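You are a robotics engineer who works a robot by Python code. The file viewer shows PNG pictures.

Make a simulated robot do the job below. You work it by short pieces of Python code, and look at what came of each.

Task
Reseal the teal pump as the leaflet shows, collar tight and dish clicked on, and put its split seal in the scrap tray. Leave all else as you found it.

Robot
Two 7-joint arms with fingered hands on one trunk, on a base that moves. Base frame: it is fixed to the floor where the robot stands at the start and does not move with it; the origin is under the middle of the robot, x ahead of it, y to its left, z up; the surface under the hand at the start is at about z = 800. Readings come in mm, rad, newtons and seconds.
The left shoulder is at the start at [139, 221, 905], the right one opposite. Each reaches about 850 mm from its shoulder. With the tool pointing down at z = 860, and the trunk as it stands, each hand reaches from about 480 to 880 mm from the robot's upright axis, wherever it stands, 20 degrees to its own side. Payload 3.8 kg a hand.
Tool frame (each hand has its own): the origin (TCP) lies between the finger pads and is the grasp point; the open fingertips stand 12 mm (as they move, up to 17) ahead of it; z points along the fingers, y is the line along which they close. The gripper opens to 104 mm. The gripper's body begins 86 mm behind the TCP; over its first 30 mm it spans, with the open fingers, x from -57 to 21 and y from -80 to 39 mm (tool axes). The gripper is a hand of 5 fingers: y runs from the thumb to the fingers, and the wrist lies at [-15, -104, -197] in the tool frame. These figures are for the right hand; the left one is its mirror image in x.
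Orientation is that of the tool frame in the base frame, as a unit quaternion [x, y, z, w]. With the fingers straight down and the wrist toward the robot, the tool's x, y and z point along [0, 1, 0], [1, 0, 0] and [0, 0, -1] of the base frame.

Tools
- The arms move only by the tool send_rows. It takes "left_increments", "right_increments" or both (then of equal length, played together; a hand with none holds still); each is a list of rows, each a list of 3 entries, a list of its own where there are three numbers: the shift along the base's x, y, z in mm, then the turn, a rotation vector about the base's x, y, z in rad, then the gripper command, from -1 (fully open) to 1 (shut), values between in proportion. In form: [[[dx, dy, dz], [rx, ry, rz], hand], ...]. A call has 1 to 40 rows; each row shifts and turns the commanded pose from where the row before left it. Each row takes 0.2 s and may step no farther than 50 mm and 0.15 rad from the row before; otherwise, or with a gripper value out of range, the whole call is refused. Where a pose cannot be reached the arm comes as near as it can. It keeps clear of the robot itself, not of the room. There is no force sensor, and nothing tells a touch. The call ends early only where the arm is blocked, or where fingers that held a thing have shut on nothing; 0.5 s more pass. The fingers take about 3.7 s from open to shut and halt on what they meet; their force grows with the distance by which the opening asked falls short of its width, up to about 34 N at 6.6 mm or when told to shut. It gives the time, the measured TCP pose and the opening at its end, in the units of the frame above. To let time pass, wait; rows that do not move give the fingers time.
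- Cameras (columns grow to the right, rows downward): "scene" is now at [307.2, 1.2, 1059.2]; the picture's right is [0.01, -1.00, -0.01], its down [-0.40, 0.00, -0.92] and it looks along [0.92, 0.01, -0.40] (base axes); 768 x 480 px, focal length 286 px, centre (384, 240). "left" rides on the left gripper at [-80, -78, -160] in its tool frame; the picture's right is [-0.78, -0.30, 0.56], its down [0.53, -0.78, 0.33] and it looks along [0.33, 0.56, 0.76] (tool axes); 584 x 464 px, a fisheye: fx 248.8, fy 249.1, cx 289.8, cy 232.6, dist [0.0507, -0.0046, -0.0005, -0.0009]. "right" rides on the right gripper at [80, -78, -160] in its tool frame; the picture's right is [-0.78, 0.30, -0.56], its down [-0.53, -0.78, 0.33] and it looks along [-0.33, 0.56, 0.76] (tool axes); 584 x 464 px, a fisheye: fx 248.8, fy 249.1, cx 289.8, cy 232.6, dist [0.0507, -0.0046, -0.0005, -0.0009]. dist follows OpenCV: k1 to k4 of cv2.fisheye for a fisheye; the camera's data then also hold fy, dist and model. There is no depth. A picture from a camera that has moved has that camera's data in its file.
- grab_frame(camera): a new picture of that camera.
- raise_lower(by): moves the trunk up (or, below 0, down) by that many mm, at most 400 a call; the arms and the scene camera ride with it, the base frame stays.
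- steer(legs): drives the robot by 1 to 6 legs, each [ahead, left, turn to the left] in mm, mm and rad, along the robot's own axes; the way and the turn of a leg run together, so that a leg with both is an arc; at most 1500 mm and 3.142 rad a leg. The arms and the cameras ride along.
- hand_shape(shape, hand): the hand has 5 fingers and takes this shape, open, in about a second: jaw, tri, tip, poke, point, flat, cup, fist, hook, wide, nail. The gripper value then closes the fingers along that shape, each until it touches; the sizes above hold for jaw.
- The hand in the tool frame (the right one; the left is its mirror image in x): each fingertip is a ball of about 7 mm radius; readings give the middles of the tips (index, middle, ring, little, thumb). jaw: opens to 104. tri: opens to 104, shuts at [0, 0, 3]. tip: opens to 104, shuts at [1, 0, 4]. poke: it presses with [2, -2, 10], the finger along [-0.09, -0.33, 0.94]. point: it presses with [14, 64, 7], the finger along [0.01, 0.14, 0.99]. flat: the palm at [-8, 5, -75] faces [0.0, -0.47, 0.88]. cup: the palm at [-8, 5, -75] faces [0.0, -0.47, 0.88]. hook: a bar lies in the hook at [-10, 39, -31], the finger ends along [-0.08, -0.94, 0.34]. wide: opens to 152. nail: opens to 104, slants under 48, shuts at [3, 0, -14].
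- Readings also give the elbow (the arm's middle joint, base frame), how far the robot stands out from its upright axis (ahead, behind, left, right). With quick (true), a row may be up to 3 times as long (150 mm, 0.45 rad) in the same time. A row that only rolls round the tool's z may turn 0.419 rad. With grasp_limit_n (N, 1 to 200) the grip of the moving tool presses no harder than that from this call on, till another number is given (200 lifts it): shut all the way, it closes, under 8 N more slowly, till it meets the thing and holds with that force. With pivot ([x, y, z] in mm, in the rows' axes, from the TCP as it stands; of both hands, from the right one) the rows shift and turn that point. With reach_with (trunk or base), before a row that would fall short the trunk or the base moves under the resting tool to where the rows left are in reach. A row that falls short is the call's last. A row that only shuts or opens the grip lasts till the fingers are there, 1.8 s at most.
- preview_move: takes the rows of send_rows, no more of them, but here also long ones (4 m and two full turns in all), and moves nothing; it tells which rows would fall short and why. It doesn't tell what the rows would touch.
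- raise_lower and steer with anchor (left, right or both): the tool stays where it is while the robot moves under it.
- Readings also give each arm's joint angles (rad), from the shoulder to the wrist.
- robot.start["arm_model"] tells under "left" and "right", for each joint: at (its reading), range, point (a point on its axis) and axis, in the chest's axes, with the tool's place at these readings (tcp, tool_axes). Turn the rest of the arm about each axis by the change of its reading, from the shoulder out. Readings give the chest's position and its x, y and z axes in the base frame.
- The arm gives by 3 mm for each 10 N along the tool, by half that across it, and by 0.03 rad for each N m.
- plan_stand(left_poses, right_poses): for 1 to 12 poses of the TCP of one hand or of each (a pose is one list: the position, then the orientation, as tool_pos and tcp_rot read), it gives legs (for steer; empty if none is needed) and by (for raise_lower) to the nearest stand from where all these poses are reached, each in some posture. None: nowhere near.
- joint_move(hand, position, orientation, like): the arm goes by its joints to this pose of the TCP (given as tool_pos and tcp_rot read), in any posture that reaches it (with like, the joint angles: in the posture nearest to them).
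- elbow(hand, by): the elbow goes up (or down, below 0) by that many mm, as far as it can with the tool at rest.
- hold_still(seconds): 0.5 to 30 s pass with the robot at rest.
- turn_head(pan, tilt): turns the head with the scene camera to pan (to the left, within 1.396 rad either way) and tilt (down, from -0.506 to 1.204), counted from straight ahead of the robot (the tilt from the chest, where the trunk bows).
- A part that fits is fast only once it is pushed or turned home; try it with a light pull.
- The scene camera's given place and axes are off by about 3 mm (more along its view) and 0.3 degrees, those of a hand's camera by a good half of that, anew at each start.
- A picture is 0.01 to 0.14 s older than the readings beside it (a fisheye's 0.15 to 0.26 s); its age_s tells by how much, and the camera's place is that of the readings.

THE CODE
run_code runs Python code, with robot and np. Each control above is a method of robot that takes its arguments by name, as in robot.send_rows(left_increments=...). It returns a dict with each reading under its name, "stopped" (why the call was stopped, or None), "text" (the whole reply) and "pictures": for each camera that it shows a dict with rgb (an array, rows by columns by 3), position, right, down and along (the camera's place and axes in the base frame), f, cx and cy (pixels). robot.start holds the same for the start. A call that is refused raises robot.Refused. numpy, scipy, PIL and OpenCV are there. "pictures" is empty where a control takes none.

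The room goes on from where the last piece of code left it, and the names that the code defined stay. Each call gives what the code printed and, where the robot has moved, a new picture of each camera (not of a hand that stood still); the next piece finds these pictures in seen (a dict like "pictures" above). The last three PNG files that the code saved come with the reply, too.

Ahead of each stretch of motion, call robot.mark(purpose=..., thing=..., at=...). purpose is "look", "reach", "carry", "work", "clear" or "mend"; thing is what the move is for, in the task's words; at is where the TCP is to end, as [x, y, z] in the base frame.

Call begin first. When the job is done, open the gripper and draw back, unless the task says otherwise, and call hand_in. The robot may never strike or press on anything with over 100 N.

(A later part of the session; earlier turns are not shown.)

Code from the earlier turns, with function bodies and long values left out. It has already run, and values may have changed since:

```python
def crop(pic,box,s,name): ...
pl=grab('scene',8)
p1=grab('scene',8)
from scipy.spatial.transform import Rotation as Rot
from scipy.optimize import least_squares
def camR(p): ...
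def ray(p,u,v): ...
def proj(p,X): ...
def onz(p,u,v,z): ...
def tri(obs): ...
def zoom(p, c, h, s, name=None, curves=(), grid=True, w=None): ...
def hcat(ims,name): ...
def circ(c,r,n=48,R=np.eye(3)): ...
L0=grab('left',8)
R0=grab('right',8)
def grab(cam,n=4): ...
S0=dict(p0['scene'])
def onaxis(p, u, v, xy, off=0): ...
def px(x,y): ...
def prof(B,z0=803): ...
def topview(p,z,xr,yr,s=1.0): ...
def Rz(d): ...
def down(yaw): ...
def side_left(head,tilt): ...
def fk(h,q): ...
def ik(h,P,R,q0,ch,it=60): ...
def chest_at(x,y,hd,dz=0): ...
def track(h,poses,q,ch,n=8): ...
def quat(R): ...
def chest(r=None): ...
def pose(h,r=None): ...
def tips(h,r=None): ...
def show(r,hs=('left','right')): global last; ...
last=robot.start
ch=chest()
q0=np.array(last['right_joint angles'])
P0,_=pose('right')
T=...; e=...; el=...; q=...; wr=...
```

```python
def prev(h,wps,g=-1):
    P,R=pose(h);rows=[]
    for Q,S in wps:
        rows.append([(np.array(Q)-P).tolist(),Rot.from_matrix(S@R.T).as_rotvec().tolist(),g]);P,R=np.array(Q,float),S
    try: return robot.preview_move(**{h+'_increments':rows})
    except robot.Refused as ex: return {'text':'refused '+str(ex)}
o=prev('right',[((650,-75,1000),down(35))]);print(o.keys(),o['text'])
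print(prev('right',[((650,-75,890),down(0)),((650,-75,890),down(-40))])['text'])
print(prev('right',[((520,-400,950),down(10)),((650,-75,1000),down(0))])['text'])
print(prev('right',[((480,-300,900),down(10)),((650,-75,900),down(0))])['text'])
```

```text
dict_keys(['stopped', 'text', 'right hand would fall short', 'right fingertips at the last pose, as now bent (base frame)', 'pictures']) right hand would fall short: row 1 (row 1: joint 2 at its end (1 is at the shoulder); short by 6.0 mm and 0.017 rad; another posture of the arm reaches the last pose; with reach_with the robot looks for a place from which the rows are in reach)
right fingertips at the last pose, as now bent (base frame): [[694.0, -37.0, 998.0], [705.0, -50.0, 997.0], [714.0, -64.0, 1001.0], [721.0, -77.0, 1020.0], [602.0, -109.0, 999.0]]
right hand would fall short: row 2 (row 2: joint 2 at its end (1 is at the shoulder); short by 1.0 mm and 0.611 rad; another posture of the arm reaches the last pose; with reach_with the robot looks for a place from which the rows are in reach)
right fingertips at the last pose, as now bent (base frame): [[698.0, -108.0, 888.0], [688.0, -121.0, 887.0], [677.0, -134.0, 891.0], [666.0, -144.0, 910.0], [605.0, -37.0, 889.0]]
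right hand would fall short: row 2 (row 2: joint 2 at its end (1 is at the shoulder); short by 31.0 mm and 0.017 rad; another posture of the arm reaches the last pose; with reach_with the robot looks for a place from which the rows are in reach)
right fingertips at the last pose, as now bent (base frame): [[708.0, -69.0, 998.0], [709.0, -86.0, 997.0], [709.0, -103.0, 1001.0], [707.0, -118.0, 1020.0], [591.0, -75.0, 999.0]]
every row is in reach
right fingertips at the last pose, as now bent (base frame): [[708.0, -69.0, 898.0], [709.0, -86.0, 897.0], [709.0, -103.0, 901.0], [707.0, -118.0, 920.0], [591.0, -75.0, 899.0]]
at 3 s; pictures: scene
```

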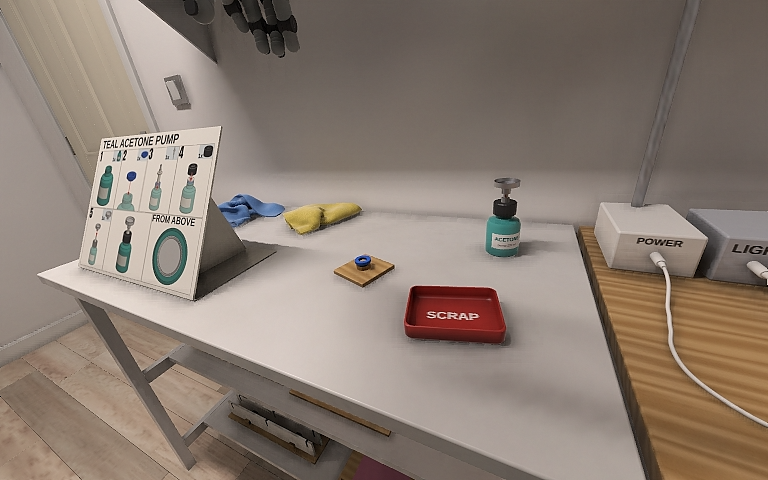

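```python
cands=[]
ss=np.linspace(0,1,13)
for T in [(560,-150,960),(520,-200,960),(500,-250,960),(480,-300,960),(450,-300,960),(480,-300,920),(450,-330,920),(450,-200,960)]:
  for yaw in (0,25):
    for seed in ([2.4,1.1,-1.3,1.8,1.5,-1.4,.2],[1.7,1.1,-.4,1.8,1.5,-1.4,.2],[2.0,1.1,-.8,1.8,1.5,-1.4,.2]):
        q,e,el,wr=ik('right',T,down(yaw),seed,ch,200)
        F=[fk('right',q0+(q-q0)*s) for s in ss];ps=np.array([ch[0]+ch[1]@f[0] for f in F])
        tl=max(np.degrees(np.arccos(np.clip(-(ch[1]@f[1])[2,2],-1,1))) for f in F)
        d=np.array(T)-P0;dev2=np.linalg.norm(ps-P0-ss[:,None]*d,axis=1).max()
        cands.append((T,yaw,q,dev2,T[2]-ps[:,2].min(),tl,e))
        print(len(cands)-1,T,yaw,q.round(2),round(e,1),el.round(),'dev',round(dev2),'sink',round(T[2]-ps[:,2].min()),'tilt',round(tl))
```

```text
0 (560, -150, 960) 0 [ 2.51  0.87 -1.32  1.91  1.49 -1.71  1.02] 0.0 [ 324. -426. 1005.] dev 212 sink 14 tilt 29
1 (560, -150, 960) 0 [ 2.08  0.7  -0.81  1.91  1.22 -2.01  0.95] 0.1 [ 375. -394.  935.] dev 228 sink 39 tilt 24
2 (560, -150, 960) 0 [ 2.22  0.78 -0.98  1.91  1.32 -1.9   0.98] 0.1 [ 357. -409.  960.] dev 221 sink 29 tilt 26
3 (560, -150, 960) 25 [ 2.44  0.95 -1.27  1.87  1.65 -1.53  0.55] 0.0 [ 314. -442.  988.] dev 207 sink 5 tilt 26
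4 (560, -150, 960) 25 [ 2.01  0.76 -0.72  1.87  1.39 -1.83  0.53] 0.0 [ 364. -408.  919.] dev 218 sink 27 tilt 21
5 (560, -150, 960) 25 [ 2.15  0.85 -0.9   1.87  1.49 -1.72  0.55] 0.0 [ 346. -425.  944.] dev 213 sink 18 tilt 23
6 (520, -200, 960) 0 [ 2.52  1.07 -1.28  2.05  1.56 -1.74  0.96] 0.0 [ 281. -464.  989.] dev 184 sink 6 tilt 24
7 (520, -200, 960) 0 [ 2.06  0.91 -0.73  2.05  1.36 -2.01  0.93] 0.0 [ 334. -439.  930.] dev 189 sink 22 tilt 20
8 (520, -200, 960) 0 [ 2.19  0.98 -0.89  2.05  1.43 -1.91  0.95] 0.0 [ 316. -451.  950.] dev 186 sink 15 tilt 21
9 (520, -200, 960) 25 [ 2.46  1.15 -1.23  1.99  1.74 -1.56  0.49] 0.0 [ 268. -476.  973.] dev 179 sink 0 tilt 21
10 (520, -200, 960) 25 [ 1.94  0.94 -0.6   1.99  1.52 -1.86  0.51] 0.1 [ 325. -448.  910.] dev 179 sink 13 tilt 17
11 (520, -200, 960) 25 [ 2.11  1.05 -0.82  1.99  1.62 -1.73  0.51] 0.0 [ 301. -464.  936.] dev 176 sink 6 tilt 18
12 (500, -250, 960) 0 [ 2.53  1.24 -1.25  2.1   1.61 -1.74  0.85] 0.0 [ 242. -488.  970.] dev 167 sink 3 tilt 19
13 (500, -250, 960) 0 [ 1.96  1.06 -0.59  2.1   1.42 -2.    0.84] 0.0 [ 298. -467.  917.] dev 161 sink 12 tilt 15
14 (500, -250, 960) 0 [ 2.16  1.16 -0.83  2.1   1.51 -1.88  0.85] 0.0 [ 272. -480.  940.] dev 161 sink 7 tilt 16
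15 (500, -250, 960) 25 [ 2.46  1.3  -1.2   2.02  1.8  -1.59  0.37] 0.0 [ 230. -495.  957.] dev 161 sink 0 tilt 17
16 (500, -250, 960) 25 [ 1.86  1.11 -0.49  2.02  1.62 -1.84  0.41] 0.0 [ 284. -476.  905.] dev 150 sink 4 tilt 13
17 (500, -250, 960) 25 [ 2.07  1.23 -0.76  2.02  1.71 -1.71  0.4 ] 0.0 [ 257. -489.  930.] dev 151 sink 1 tilt 14
18 (480, -300, 960) 0 [ 2.53  1.4  -1.22  2.11  1.65 -1.75  0.71] 0.1 [ 202. -504.  951.] dev 153 sink 1 tilt 15
19 (480, -300, 960) 0 [ 1.86  1.25 -0.47  2.11  1.51 -1.94  0.72] 0.0 [ 247. -494.  912.] dev 132 sink 2 tilt 10
20 (480, -300, 960) 0 [ 2.11  1.35 -0.76  2.11  1.59 -1.84  0.72] 0.0 [ 223. -501.  933.] dev 137 sink 1 tilt 12
21 (480, -300, 960) 25 [ 2.47  1.45 -1.18  2.02  1.86 -1.62  0.24] 0.0 [ 193. -507.  942.] dev 148 sink 0 tilt 13
22 (480, -300, 960) 25 [ 1.75  1.29 -0.37  2.02  1.73 -1.8   0.28] 0.0 [ 233. -499.  906.] dev 121 sink 0 tilt 8
23 (480, -300, 960) 25 [ 2.02  1.4  -0.7   2.02  1.8  -1.69  0.26] 0.0 [ 209. -505.  927.] dev 128 sink 0 tilt 10
24 (450, -300, 960) 0 [ 2.56  1.46 -1.19  2.19  1.71 -1.78  0.74] 0.0 [ 185. -508.  944.] dev 142 sink 0 tilt 14
25 (450, -300, 960) 0 [ 1.83  1.33 -0.39  2.19  1.61 -1.94  0.75] 0.0 [ 224. -502.  915.] dev 114 sink 0 tilt 9
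26 (450, -300, 960) 0 [ 2.12  1.42 -0.72  2.19  1.67 -1.85  0.75] 0.0 [ 200. -507.  932.] dev 123 sink 0 tilt 10
27 (450, -300, 960) 25 [ 2.49  1.52 -1.16  2.09  1.91 -1.65  0.27] 0.0 [ 173. -511.  935.] dev 137 sink 0 tilt 12
28 (450, -300, 960) 25 [ 1.68  1.41 -0.29  2.09  1.83 -1.76  0.3 ] 0.0 [ 201. -508.  912.] dev 99 sink 0 tilt 6
29 (450, -300, 960) 25 [ 2.02  1.49 -0.67  2.09  1.88 -1.68  0.28] 0.0 [ 181. -511.  928.] dev 113 sink 0 tilt 8
30 (480, -300, 920) 0 [ 2.47  1.49 -1.25  2.22  1.61 -1.66  0.73] 0.0 [ 182. -510.  935.] dev 147 sink 0 tilt 12
31 (480, -300, 920) 0 [ 1.67  1.39 -0.41  2.22  1.54 -1.78  0.73] 0.0 [ 208. -506.  908.] dev 113 sink 0 tilt 6
32 (480, -300, 920) 0 [ 2.01  1.46 -0.77  2.22  1.58 -1.7   0.73] 0.0 [ 192. -509.  925.] dev 125 sink 0 tilt 8
33 (480, -300, 920) 25 [ 2.4   1.54 -1.22  2.12  1.83 -1.52  0.23] 0.0 [ 170. -512.  928.] dev 142 sink 0 tilt 10
34 (480, -300, 920) 25 [ 1.52  1.48 -0.31  2.12  1.78 -1.59  0.24] 0.1 [ 185. -511.  912.] dev 97 sink 0 tilt 4
35 (480, -300, 920) 25 [ 1.91  1.53 -0.72  2.12  1.82 -1.54  0.23] 0.0 [ 175. -512.  923.] dev 116 sink 0 tilt 6
36 (450, -330, 920) 0 [ 2.49  1.63 -1.22  2.26  1.67 -1.67  0.63] 0.0 [ 144. -514.  919.] dev 135 sink 0 tilt 8
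37 (450, -330, 920) 0 [ 1.54  1.76 -0.34  2.26  1.76 -1.53  0.61] 0.0 [ 112. -509.  953.] dev 69 sink 0 tilt 1
38 (450, -330, 920) 0 [ 1.98  1.66 -0.73  2.26  1.7  -1.63  0.63] 0.0 [ 135. -514.  928.] dev 103 sink 0 tilt 4
39 (450, -330, 920) 25 [ 2.41  1.67 -1.2   2.15  1.89 -1.56  0.14] 0.0 [ 134. -514.  916.] dev 130 sink 0 tilt 7
40 (450, -330, 920) 25 [ 1.48  1.87 -0.38  2.15  2.06 -1.35  0.05] 0.0 [  91. -503.  969.] dev 59 sink 0 tilt 2
41 (450, -330, 920) 25 [ 1.88  1.72 -0.7   2.15  1.94 -1.49  0.12] 0.0 [ 119. -513.  932.] dev 94 sink 0 tilt 2
42 (450, -200, 960) 0 [ 2.59  1.18 -1.2   2.24  1.71 -1.81  1.07] 0.1 [ 252. -480.  986.] dev 154 sink 0 tilt 22
43 (450, -200, 960) 0 [ 2.17  1.05 -0.75  2.24  1.59 -2.01  1.09] 0.0 [ 298. -464.  947.] dev 152 sink 4 tilt 19
44 (450, -200, 960) 0 [ 2.22  1.07 -0.8   2.24  1.61 -1.98  1.09] 0.0 [ 291. -468.  953.] dev 152 sink 2 tilt 20
45 (450, -200, 960) 25 [ 2.52  1.28 -1.16  2.19  1.86 -1.61  0.59] 0.1 [ 232. -493.  966.] dev 150 sink 0 tilt 18
46 (450, -200, 960) 25 [ 1.92  1.05 -0.48  2.19  1.68 -1.9   0.65] 0.0 [ 298. -468.  912.] dev 142 sink 1 tilt 15
47 (450, -200, 960) 25 [ 2.12  1.18 -0.73  2.19  1.77 -1.75  0.62] 0.0 [ 266. -484.  938.] dev 142 sink 0 tilt 16
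at 3 s; pictures: none, as the robot has not moved
```

```python
for i in (9,11,46,17,16,23,22,29,28):
    T,yaw,q=cands[i][:3]
    robot.mark(purpose="reach",thing="dish of the teal pump",at=list(T))
    try:
        show(robot.joint_move(hand='right',position=list(T),orientation=quat(down(yaw)),like=q.tolist()));print(i);break
    except robot.Refused as ex: print(i,'refused',ex)
```

```text
t 7.1 stopped: None | chest [103.6, 0.1, 923.4] base [1.3, 0.5, 0.005]
left [ 569.3  173.2 1136.7] z [ 0.  0. -1.] yaw 0.0 w 103.8 jaw q [2.688, 0.538, -1.096, 1.237, 1.398, -2.011, 0.66] elbow [344.3, 348.6, 1073.2]
   tips [[-6.4, 58.0, 2.6], [10.1, 58.5, 4.1], [28.2, 60.3, 0.0], [42.5, 56.6, -19.0], [-0.7, -58.6, 1.7]]
right [ 519.3 -200.8  959.2] z [ 0.001  0.002 -1.   ] yaw 25.0 w 104.0 jaw q [2.393, 1.136, -1.15, 1.99, 1.723, -1.592, 0.494] elbow [276.3, -474.5, 967.5]
   tips [[6.5, 58.0, 3.1], [-11.3, 59.0, 4.3], [-27.9, 58.8, 0.3], [-42.6, 57.0, -18.8], [0.6, -58.8, 1.7]]
9
at 7 s; pictures: scene, right
```

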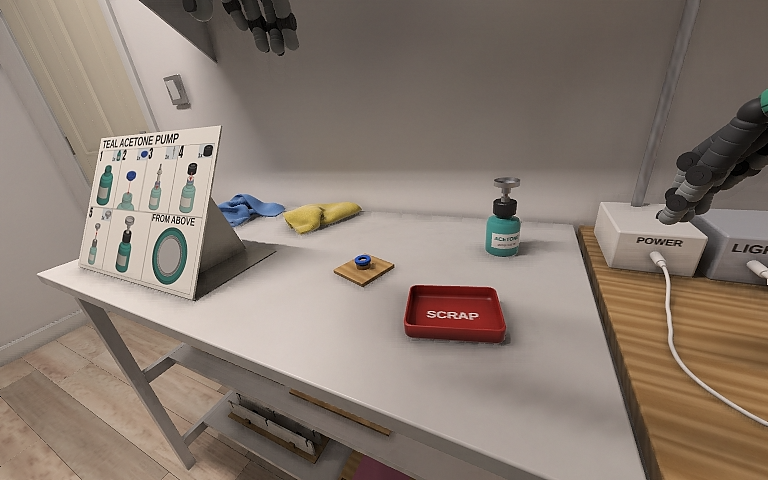

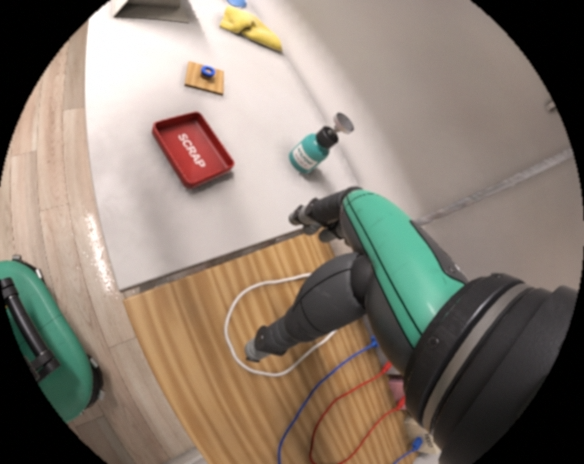

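```python
R1=grab('right')
robot.mark(purpose="reach",thing="teal pump",at=[644,-230,959])
show(robot.steer(legs=[[140,10,-0.07]]))
S2=grab('scene');L2=grab('left');R2=grab('right')
D=np.array([818.3,-89.8,935]);SE=np.array([740.7,159.6,823])
hcat([zoom(p,proj(p,D-[0,0,50])[0],45,6,w=40) for p in (R1,R2,L2)],'a.png')
hcat([zoom(p,proj(p,SE-[0,0,10])[0],28,9) for p in (R1,R2,L2)],'b.png')
hcat([zoom(S2,proj(S2,D-[0,0,70])[0],60,8,w=35),zoom(S2,proj(S2,SE-[0,0,10])[0],48,8)],'c.png')
```

```text
t 9.6 stopped: None | chest [244.5, -0.7, 922.2] base [143.6, 5.9, -0.07]
left [ 722.2  138.7 1135.6] z [-0.001  0.001 -1.   ] yaw -3.8 w 103.8 jaw q [2.686, 0.538, -1.096, 1.237, 1.398, -2.011, 0.66] elbow [511.2, 329.5, 1074.4]
   tips [[-6.4, 58.0, 2.6], [10.1, 58.5, 4.1], [28.2, 60.3, 0.0], [42.5, 56.6, -19.0], [-0.7, -58.6, 1.7]]
right [ 645.5 -230.1  960.5] z [-0.002  0.001 -1.   ] yaw 20.9 w 104.0 jaw q [2.393, 1.136, -1.148, 1.991, 1.723, -1.593, 0.496] elbow [380.8, -487.9, 965.1]
   tips [[6.5, 58.0, 3.1], [-11.3, 59.0, 4.3], [-27.9, 58.8, 0.3], [-42.6, 57.0, -18.8], [0.6, -58.8, 1.7]]
at 10 s; pictures: scene, right, left, a.png, b.png, c.png
```

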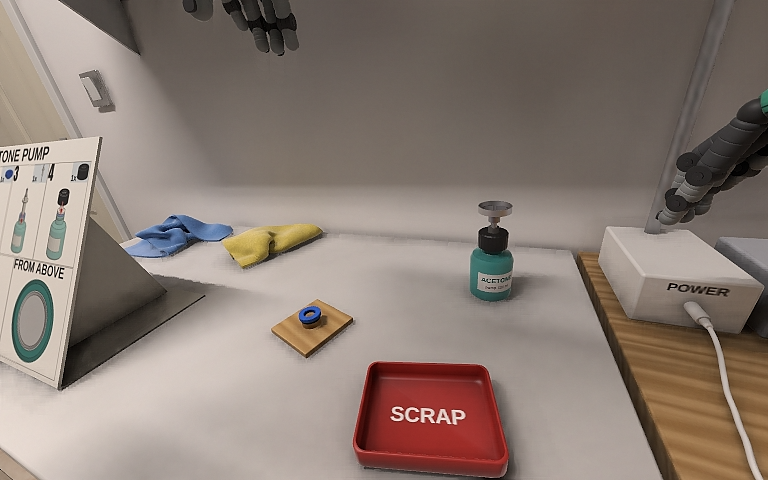

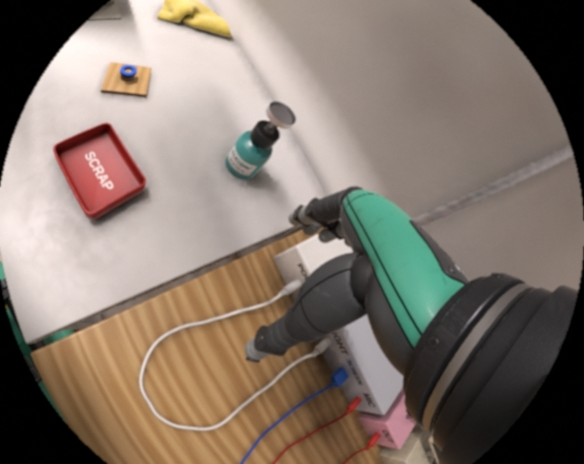

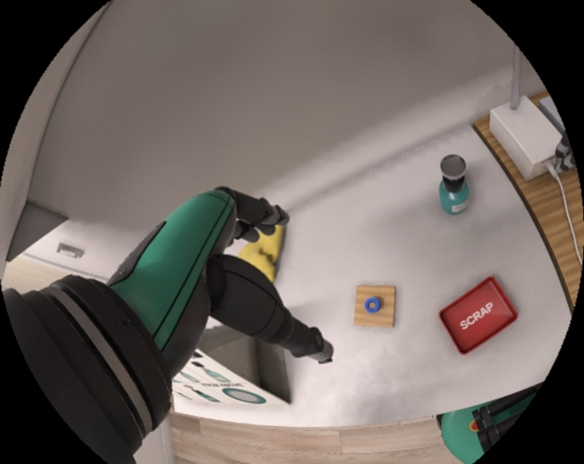

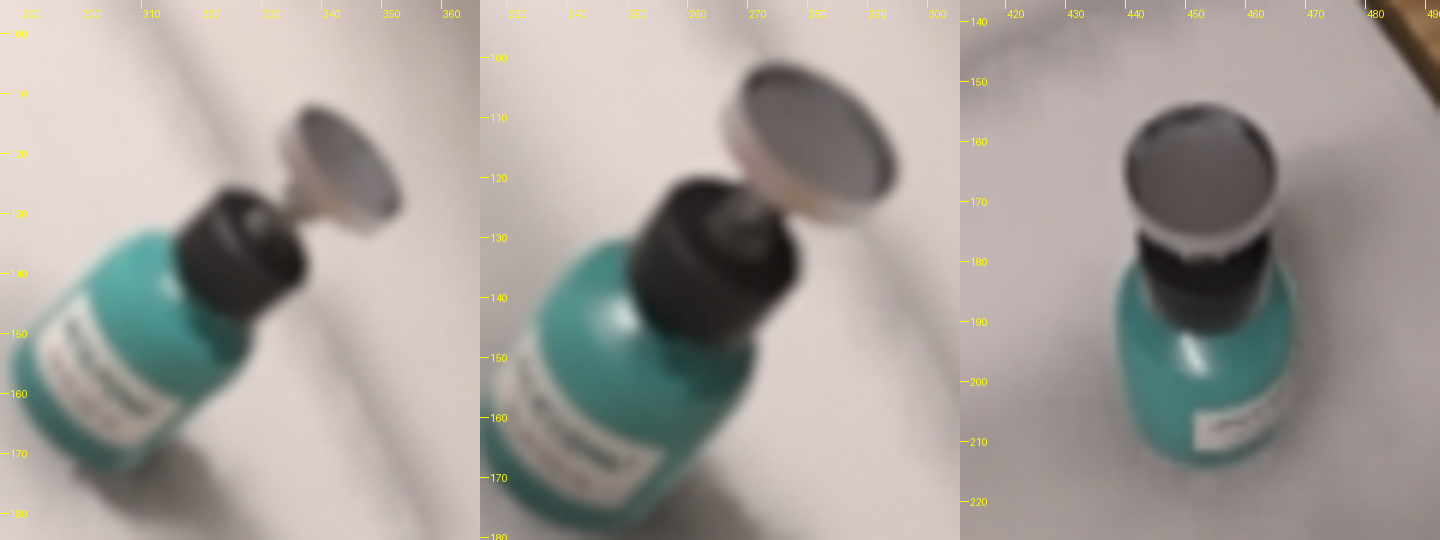

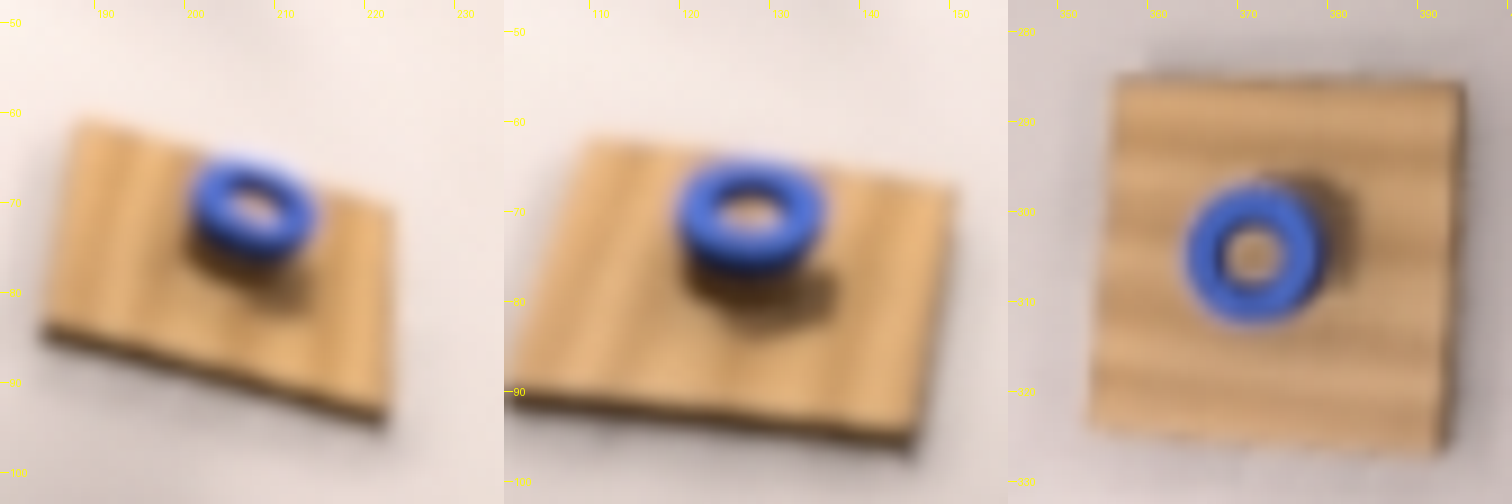

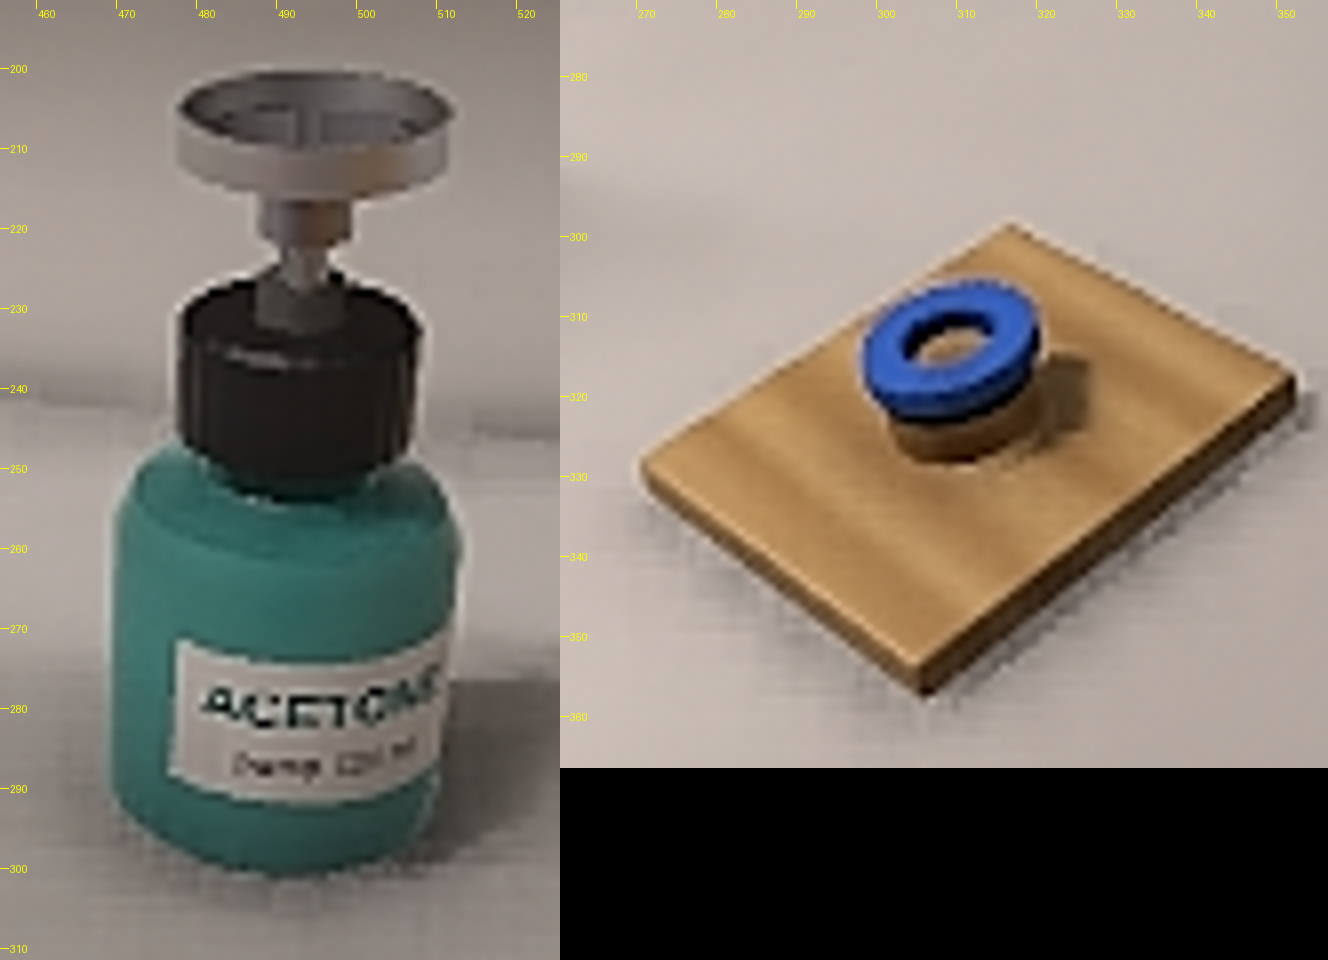

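```python
def zc(p,c,h,s,x,y,w=None):
    w=w or h; return (int(round(c[0]-w))+x/s-.5,int(round(c[1]-h))+y/s-.5)
FR={'S0':('scene',S0),'S1':('scene',p1),'SL':('scene',pl),'S2':('scene',S2),'L0':('left',L0),'L2':('left',L2),'R0':('right',R0),'R1':('right',R1),'R2':('right',R2)}
OB=[('L0','dish',421.1,107.2),('R0','dish',202.3,96.3),('S1','dish',506.8,180.2),('S0','dish',400+353/9-.5,175+149/9-.5),
('L0','seal',354.2,231.8),('R0','seal',85,95.2),('S1','seal',362.3,259.2),('SL','seal',612.2,260.5),
('L0','b1',338.2,252),('R0','b1',67.3,92.8),('S1','b1',333.2,270.3),('L0','b2',372.3,252.6),('R0','b2',70.7,116),('S1','b2',362,283.8),('L0','b3',374.6,216.8),('R0','b3',104,108.5),('S1','b3',393.6,264.2),
('SL','b1',560+78/9-.5,235+348/9-.5),('SL','b2',560+516/9-.5,235+517/9-.5),('SL','b3',560+962/9-.5,235+301/9-.5)]
for f,x,y in [('R1',351,160),('R2',818-480,133),('L2',1201-960,170)]:
    p=FR[f][1];OB.append((f,'dish',*zc(p,proj(p,D-[0,0,50])[0],45,6,x,y,40)))
for f,o,pts in [('R1',0,dict(seal=(254,201),b1=(76,118),b2=(40,322),b3=(388,413))),('R2',504,dict(seal=(751,206),b1=(586,138),b3=(917,432))),('L2',1008,dict(seal=(1253,254),b1=(1089,430),b2=(1438,455),b3=(1456,85)))]:
    p=FR[f][1]
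    for n,(x,y) in pts.items():OB.append((f,n,*zc(p,proj(p,SE-[0,0,10])[0],28,9,x-o,y)))
OB.append(('S2','dish',*zc(S2,proj(S2,D-[0,0,70])[0],60,8,316,109,35)))
for n,(x,y) in dict(seal=(951,341),b1=(639,462),b2=(924,667),b3=(1296,372)).items():OB.append(('S2',n,*zc(S2,proj(S2,SE-[0,0,10])[0],48,8,x-560,y)))
def adj(p,d):
    q=dict(p);R=camR(p);q['position']=p['position']+R@d[:3];R=R@Rot.from_rotvec(d[3:]).as_matrix();q['right'],q['down'],q['along']=R.T;return q
CAL={c:np.zeros(6) for c in('scene','left','right')};KN=[]
def ba(verbose=True):
    global CAL,PT,FD
    names=sorted({o[1] for o in OB});fs=list(FR);cs=list(CAL)
    X0=[tri([(FR[f][1],u,v) for f,m,u,v in OB if m==n])[0] for n in names]
    sg={'scene':np.array([2.5,2.5,4,.004,.004,.004]),'left':np.array([1.5,1.5,2.2,.0025,.0025,.0025])};sg['right']=sg['left'];sf=np.array([.6,.6,.6,.0015,.0015,.0015])
    def un(x): return {c:x[6*i:6*i+6]*sg[c] for i,c in enumerate(cs)},{f:x[18+6*i:24+6*i]*sf for i,f in enumerate(fs)},dict(zip(names,x[18+6*len(fs):].reshape(-1,3)))
    def res(x):
        C,F,X=un(x);P={f:adj(FR[f][1],C[FR[f][0]]+F[f]) for f in fs}
        return np.concatenate([(proj(P[f],X[n])[0]-[u,v])/.4 for f,n,u,v in OB]+[(proj(P[f],Xk)[0]-[u,v])/s for f,Xk,u,v,s in KN]+[x[:18+6*len(fs)]])
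    s=least_squares(res,np.r_[np.zeros(18+6*len(fs)),np.ravel(X0)]);CAL,FD,PT=un(s.x)
    if verbose:
        print('rms px',(np.sqrt(np.mean(s.fun[:2*len(OB)]**2))*.4).round(2));print({c:v.round(4) for c,v in CAL.items()});print({n:v.round(1) for n,v in PT.items()})
ba()
def cal(p,cam): return adj(p,CAL[cam])
def fr(f): return adj(FR[f][1],CAL[FR[f][0]]+FD[f])
B=PT['dish'][:2];p=fr('S2');c=proj(S2,D-[0,0,70])[0]
for n,x,y,off in [('dish L',178,109,0),('dish R',455,109,0),('dish topfront',316,147,-20.5),('dish botfront',316,201,-20.5),('hub L',257,220,0),('hub R',354,220,0),('hub bot',305,250,-7),('stem L',280,265,0),('stem R',328,265,0),('body L',257,305,0),('body R',346,305,0),('body top',302,282,0),('collar L',179,335,0),('collar R',422,335,0),('collar top back',300,273,17),('collar top front',300,364,-17),('collar bot front',298,497,-19),('bot L',116,525,0),('bot R',461,545,0),('sh front',295,572,-25),('base L',110,790,0),('base R',438,800,0),('base front',290,879,-27)]:
    print(n,onaxis(p,*zc(S2,c,60,8,x,y,35),B,off))
for u,v in [(370,363),(487,365),(510,460),(353,447)]: print('tray',onz(p,u,v,822).round())
print('leaflet top',tri([(fr('S2'),102,137),(fr('S0'),133,115),(fr('SL'),446,139)]))
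```

```text
rms px 0.22
{'scene': array([-1.4694, -0.7562, -3.4733, -0.    , -0.0027, -0.0002]), 'left': array([ 0.6276,  1.1266,  1.3591, -0.0014,  0.0003,  0.0011]), 'right': array([ 2.2716,  0.8801,  1.3441, -0.002 ,  0.0002,  0.0003])}
{'b1': array([728.7, 215.5, 806.3]), 'b2': array([685.2, 149.1, 806.5]), 'b3': array([751.2, 105.8, 807.1]), 'dish': array([818.3, -89.9, 935.4]), 'seal': array([739.6, 160.1, 823.7])}
dish L (np.float64(934.9), 21.7)
dish R (np.float64(935.7), -20.7)
dish topfront (np.float64(935.7), -0.3)
dish botfront (np.float64(926.8), -0.8)
hub L (np.float64(915.6), 8.2)
hub R (np.float64(916.2), -6.9)
hub bot (np.float64(913.2), 0.3)
stem L (np.float64(907.6), 4.1)
stem R (np.float64(908.0), -3.4)
body L (np.float64(900.1), 7.4)
body R (np.float64(900.9), -6.7)
body top (np.float64(904.7), 0.5)
collar L (np.float64(893.8), 19.9)
collar R (np.float64(896.1), -18.9)
collar top back (np.float64(899.6), 0.9)
collar top front (np.float64(897.0), -0.1)
collar bot front (np.float64(873.5), -1.2)
bot L (np.float64(855.4), 29.4)
bot R (np.float64(857.0), -28.1)
sh front (np.float64(862.5), -1.5)
base L (np.float64(797.6), 28.9)
base R (np.float64(804.1), -28.6)
base front (np.float64(801.9), -4.1)
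tray [660.  65. 822.]
tray [661. -53. 822.]
tray [576. -52. 822.]
tray [577.  66. 822.]
leaflet top (array([ 778. ,  394.1, 1065.1]), [0.6, 0.5, 0.2])
at 10 s; pictures: none, as the robot has not moved
```

```python
hcat([zoom(R0,(410,50),60,5),zoom(R1,(545,120),40,6)],'a.png')
print('lamp edge',tri([(fr('R0'),366,13),(fr('R1'),547,107)]))
def G(w): return float(np.clip(1-w/52,-1,1))
def prev2(L,Rr,gl=-1,gr=-1):
    kw={}
    for h,wps,g in(('left',L,gl),('right',Rr,gr)):
        P,R=pose(h);rows=[]
        for Q,S in wps:
            rows.append([(np.array(Q)-P).tolist(),Rot.from_matrix(S@R.T).as_rotvec().tolist(),g]);P,R=np.array(Q,float),S
        kw[h+'_increments']=rows
    try: return robot.preview_move(**kw)['text'].split('\n')[:-2]
    except robot.Refused as ex: return 'refused '+str(ex)
for hd in (-75,-90,-100):
    LH=((818,-87,845),side_left(hd,25))
    Rw=[((818,-90,975),down(35)),((818,-90,935),down(35))]+[((818,-90,892),down(y)) for y in (35,15,0,-20,-40,-60,35,60,80,95)]
    print(hd,prev2([((818,-20,880),side_left(hd,25))]+[LH]*(len(Rw)-1),Rw,G(57),G(40)))
```

```text
lamp edge (array([ 855.7, -235.8, 1228. ]), [9.6, 9.6])
-75 ['every row is in reach']
-90 ['every row is in reach']
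-100 ['every row is in reach']
at 10 s; pictures: scene, a.png
```

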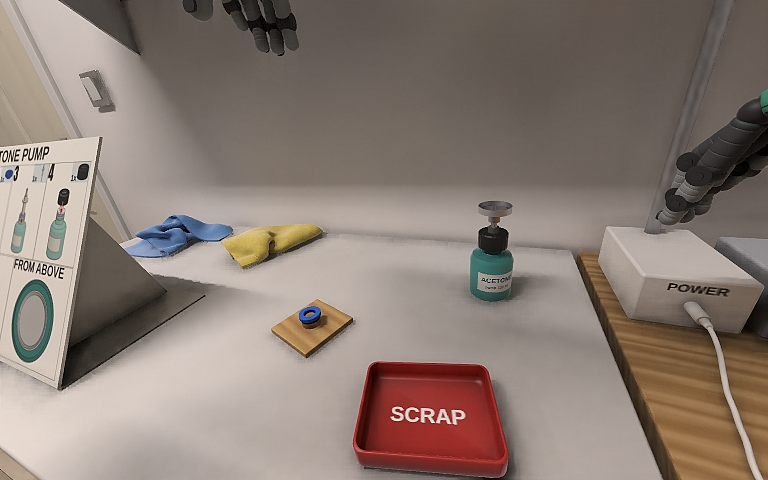

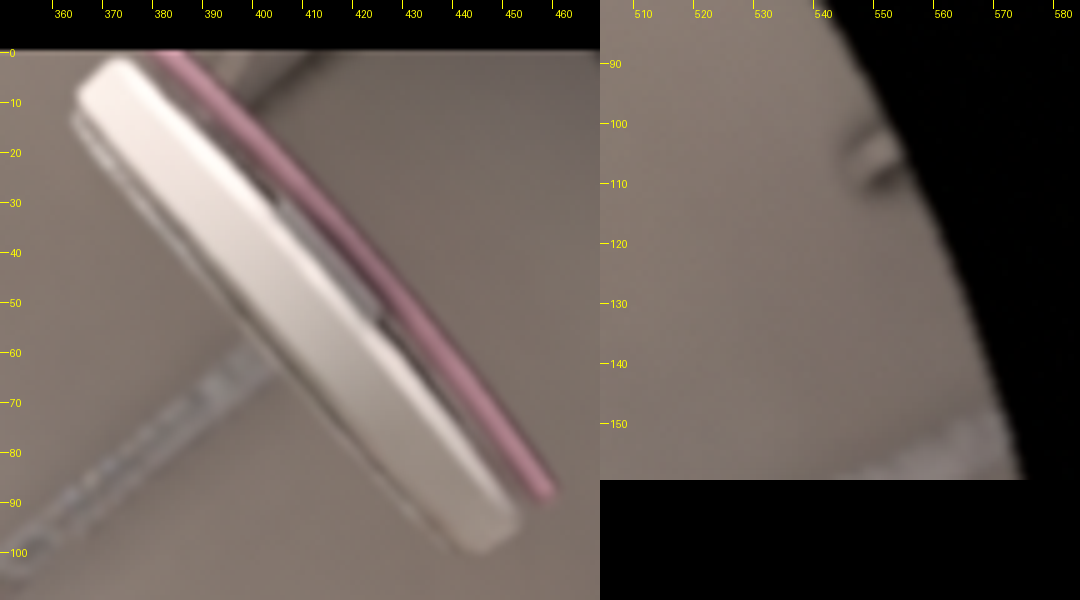

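```python
from scipy.spatial.transform import Slerp
from scipy.ndimage import gaussian_filter1d
GR={'left':-1.,'right':-1.}
def mkpath(h,wps,blend=12):
    P,R=pose(h);pts=[(P,R,GR[h])]
    for w in wps:
        pts.append((np.array(w[0],float),w[1] if w[1] is not None else pts[-1][1],w[2] if len(w)>2 else pts[-1][2]))
    L=[0]
    for a,b in zip(pts,pts[1:]): L.append(L[-1]+max(np.linalg.norm(b[0]-a[0]),Rot.from_matrix(b[1]@a[1].T).magnitude()*290,1e-3))
    L=np.array(L);N=int(L[-1]*2)+2;s=np.linspace(0,L[-1],N)
    X=np.stack([np.interp(s,L,[p[0][i] for p in pts]) for i in range(3)],1)
    if blend and len(pts)>2:
        m=min(N-1,int(blend*8));Xp=np.vstack([2*X[0]-X[m:0:-1],X,2*X[-1]-X[-2:-m-2:-1]]);X=gaussian_filter1d(Xp,blend*2,axis=0,mode='nearest')[m:m+N];X[0]=pts[0][0];X[-1]=pts[-1][0]
    sl=Slerp(L,Rot.from_matrix([p[1] for p in pts]))
    def at(u):
        d=min(u*L[-1],L[-1]);return np.array([np.interp(d,s,X[:,i]) for i in range(3)]),sl(d).as_matrix(),float(np.interp(d,L,[p[2] for p in pts]))
    return at,L[-1]
def ease(n):
    w=np.minimum(1,np.minimum(np.arange(1,n+1)/2.5,np.arange(n,0,-1)/3.5));return np.r_[0,np.cumsum(w)/w.sum()]
def go(left=None,right=None,v=38,blend=12,dry=False,nmin=1,**kw):
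    ps={h:mkpath(h,w,blend) for h,w in(('left',left),('right',right)) if w}
    Lm=max(p[1] for p in ps.values());n=nmin
    while np.diff(ease(n)).max()*Lm>v:n+=1
    us=ease(n);args={}
    for h,(at,_) in ps.items():
        S=[at(u) for u in us]
        args[h+'_increments']=[[(b[0]-a[0]).tolist(),Rot.from_matrix(b[1]@a[1].T).as_rotvec().tolist(),b[2]] for a,b in zip(S,S[1:])]
    if dry: print(n,'rows',robot.preview_move(**args)['text']);return
    r=robot.send_rows(**args,**kw)
    for h in ps:GR[h]=args[h+'_increments'][-1][2]
    show(r,list(ps));return r
def grip(h,g,n=1,**kw):
    r=robot.send_rows(**{h+'_increments':[[[0,0,0],[0,0,0],g]]*n},**kw);GR[h]=g;show(r,[h]);return r
RL=side_left(-90,25)
robot.mark(purpose="reach",thing="teal pump's bottle and dish",at=[818,-25,868])
show(robot.hand_shape(shape='tri',hand='right'),['right'])
kw=dict(left=[((812,25,920),RL),((818,-25,868),RL)],right=[((760,-135,985),down(30),G(85)),((818,-90,965),down(35),G(64))])
go(**kw,dry=True)
go(**kw);
```

```text
t 10.5 stopped: None | chest [244.6, -0.7, 922.1] base [143.4, 5.9, -0.07]
right [ 645.6 -230.1  960.3] z [-0.002  0.004 -1.   ] yaw 20.9 w 102.0 tri q [2.393, 1.136, -1.148, 1.991, 1.723, -1.592, 0.496] elbow [381.5, -487.6, 964.7]
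   tips [[8.6, 57.3, 2.7], [-9.0, 58.5, 4.1], [-26.9, -6.9, -50.1], [-37.1, -9.1, -56.1], [0.6, -58.8, 1.7]]
13 rows every row is in reach
left fingertips at the last pose, as now bent (base frame): [[875.0, -30.0, 873.0], [876.0, -23.0, 857.0], [877.0, -13.0, 843.0], [874.0, 11.0, 838.0], [758.0, -26.0, 867.0]]
right fingertips at the last pose, as now bent (base frame): [[861.0, -49.0, 962.0], [872.0, -63.0, 961.0], [827.0, -114.0, 1015.0], [833.0, -125.0, 1021.0], [770.0, -123.0, 963.0]]
t 14.1 stopped: None | chest [243.4, -0.5, 923.4] base [143.4, 6.0, -0.07]
left [817.9 -22.3 869.6] z [ 0.005 -0.907 -0.421] yaw 0.3 w 103.8 jaw q [1.642, 0.833, -0.979, 1.847, 1.236, -0.686, 1.438] elbow [509.4, 401.6, 831.6]
   tips [[-6.4, 58.0, 2.6], [10.1, 58.5, 4.1], [28.2, 60.3, 0.0], [42.5, 56.6, -19.0], [-0.7, -58.6, 1.7]]
right [818.9 -89.2 966.9] z [ 0.004 -0.    -1.   ] yaw 35.1 w 63.8 tri q [2.358, 0.435, -1.25, 1.199, 1.59, -1.443, 0.141] elbow [518.5, -338.5, 998.9]
   tips [[8.7, 38.5, 4.0], [-8.5, 38.9, 4.5], [-25.0, -7.0, -54.8], [-36.5, -8.4, -61.5], [-0.2, -39.7, 3.1]]
["left joints allow a turn about the tool's z of: [0.349, -2.618]", "right joints allow a turn about the tool's z of: [1.92, -0.873]"]
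at 14 s; pictures: scene, right, left
```

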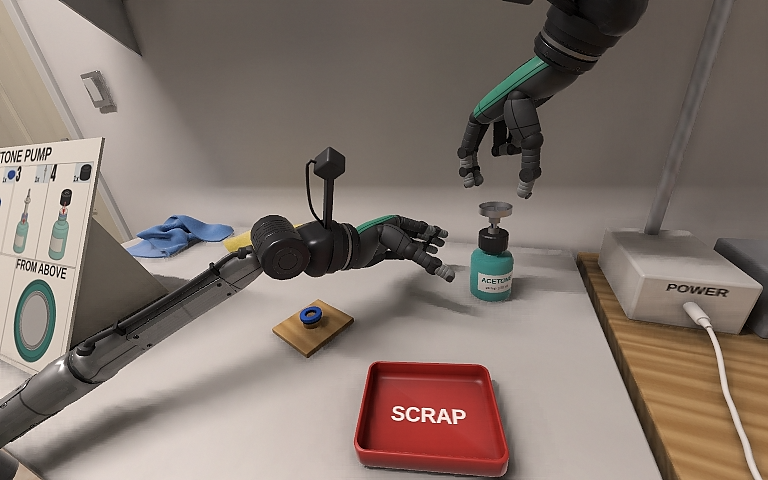

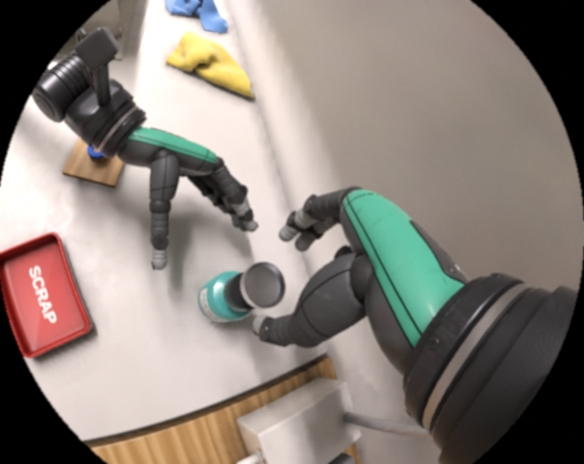

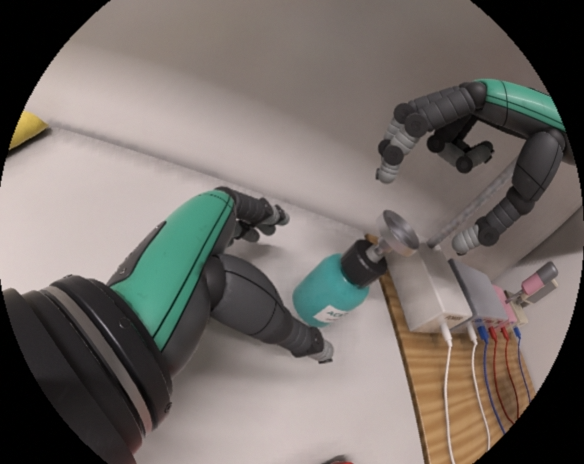

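```python
robot.mark(purpose="reach",thing="teal pump's bottle",at=[818,-25,868])
show(robot.elbow(hand='left',by=150))
def snap(k):
    out=[]
    for c,n in(('scene','S'),('left','L'),('right','R')):
        p=grab(c);FR_all[n+str(k)]=(c,p);out.append(p)
    ST[k]=last;return out
FR_all={};ST={}
S3,L3,R3=snap(3)
tp=lambda h,idx=(0,1,4):[t[None] for t in tips(h)[list(idx)]]
cv=[circ(PT['dish'],21.2)]+tp('right')+tp('left')
zoom(cal(S3,'scene'),(480,235),75,6,'a.png',cv)
zoom(cal(L3,'left'),(385,265),110,4,'b.png',cv,w=125)
zoom(cal(R3,'right'),(235,280),75,6,'c.png',cv,w=95)
```

```text
t 16.0 stopped: None | chest [244.7, -0.1, 924.9] base [143.4, 6.0, -0.07]
left [818.1 -22.  868.9] z [-0.    -0.908 -0.418] yaw 0.0 w 103.8 jaw q [2.517, 0.869, -2.042, 1.845, 1.431, -0.183, 1.719] elbow [499.4, 409.6, 987.9]
   tips [[-6.4, 58.0, 2.6], [10.1, 58.5, 4.1], [28.2, 60.3, 0.0], [42.5, 56.6, -19.0], [-0.7, -58.6, 1.7]]
right [820.1 -89.9 965.2] z [ 0.002 -0.001 -1.   ] yaw 35.1 w 63.8 tri q [2.356, 0.435, -1.251, 1.197, 1.59, -1.443, 0.14] elbow [518.5, -338.5, 998.9]
   tips [[8.7, 38.5, 4.0], [-8.5, 38.9, 4.5], [-25.0, -7.0, -54.8], [-36.5, -8.4, -61.5], [-0.2, -39.7, 3.1]]
at 16 s; pictures: scene, a.png, b.png, c.png
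```

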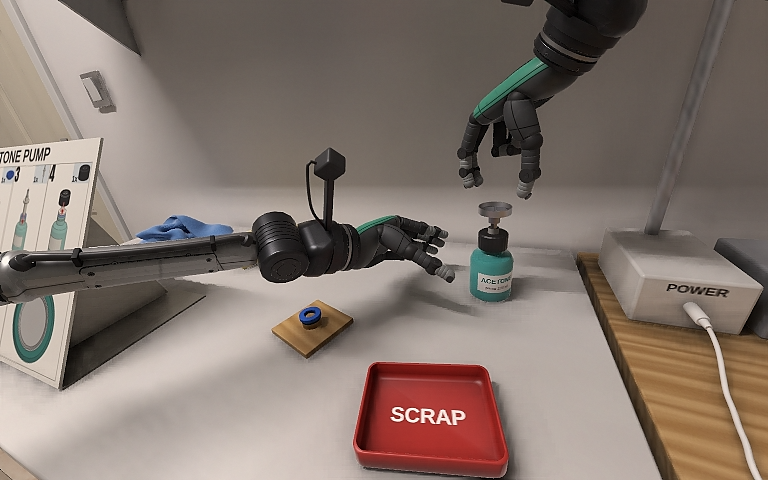

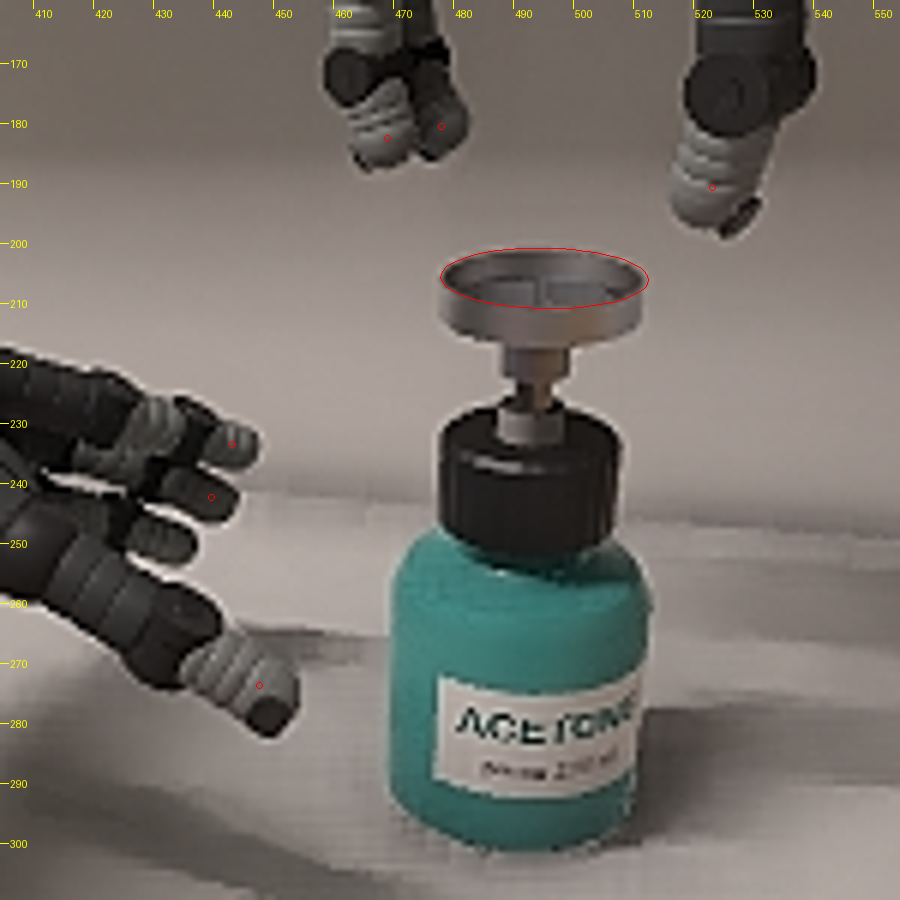

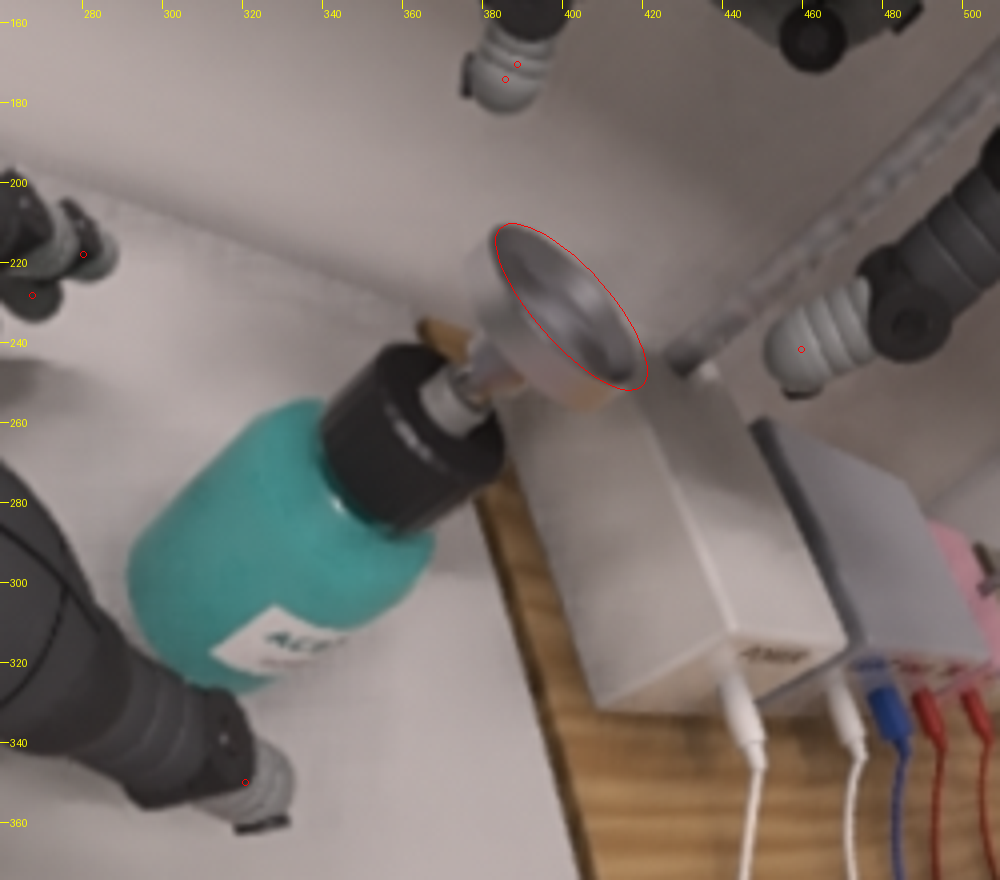

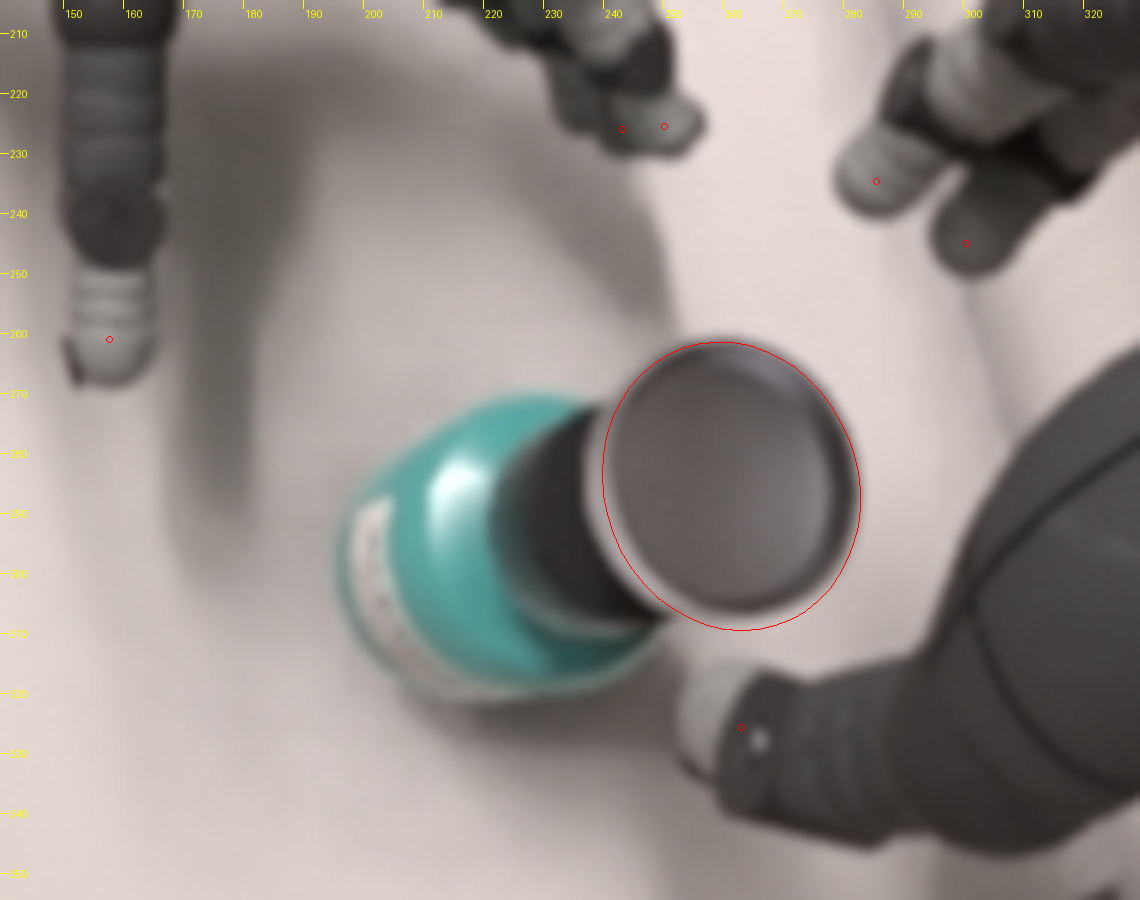

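```python
for k in('S3','L3','R3'):FR[k]=FR_all[k]
OB+=[('S3','dish',*zc(0,(480,235),75,6,543,279)),('L3','dish',*zc(0,(385,265),110,4,568,308,125)),('R3','dish',*zc(0,(235,280),75,6,733,482,95))]
tr=tips('right');tl=tips('left')
KN+=[('R3',tr[0],*zc(0,(235,280),75,6,877,177,95),.7),('R3',tr[1],*zc(0,(235,280),75,6,971,238,95),.7),('L3',tr[0],*zc(0,(385,265),110,4,506,79,125),.7),('L3',tr[4],*zc(0,(385,265),110,4,803,349,125),1.)]
ba();B=PT['dish'][:2].copy()
T=[B[0],B[1]+2.3,844]
robot.mark(purpose="reach",thing="teal pump's bottle",at=T)
go(left=[((T[0],T[1]+25,848),RL,G(84)),(T,RL,G(72))],v=25);
```

```text
rms px 0.21
{'scene': array([-1.5403,  0.1381, -3.2318, -0.0011, -0.0027,  0.0001]), 'left': array([ 0.8454,  1.1884,  2.0123, -0.0021,  0.0006,  0.0014]), 'right': array([ 1.9945,  1.4139,  2.2365, -0.0023, -0.0006,  0.0001])}
{'b1': array([728.7, 216. , 804.6]), 'b2': array([685.1, 149.4, 804.9]), 'b3': array([751.3, 106.1, 805.3]), 'dish': array([818.5, -89.9, 933.7]), 'seal': array([739.6, 160.5, 822. ])}
t 17.6 stopped: None | chest [244.7, -1.6, 921.0] base [143.5, 5.9, -0.07]
left [819.6 -90.1 841.8] z [ 0.001 -0.906 -0.424] yaw -0.1 w 71.2 jaw q [2.276, 0.723, -1.817, 1.784, 0.948, -0.305, 2.112] elbow [540.1, 370.3, 950.8]
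   tips [[-5.5, 42.0, 3.7], [11.1, 43.5, 4.3], [27.0, 43.1, 0.3], [43.5, 45.7, -12.9], [-0.2, -43.2, 2.9]]
["left joints allow a turn about the tool's z of: [2.443, -2.443]"]
at 18 s; pictures: scene, left
```

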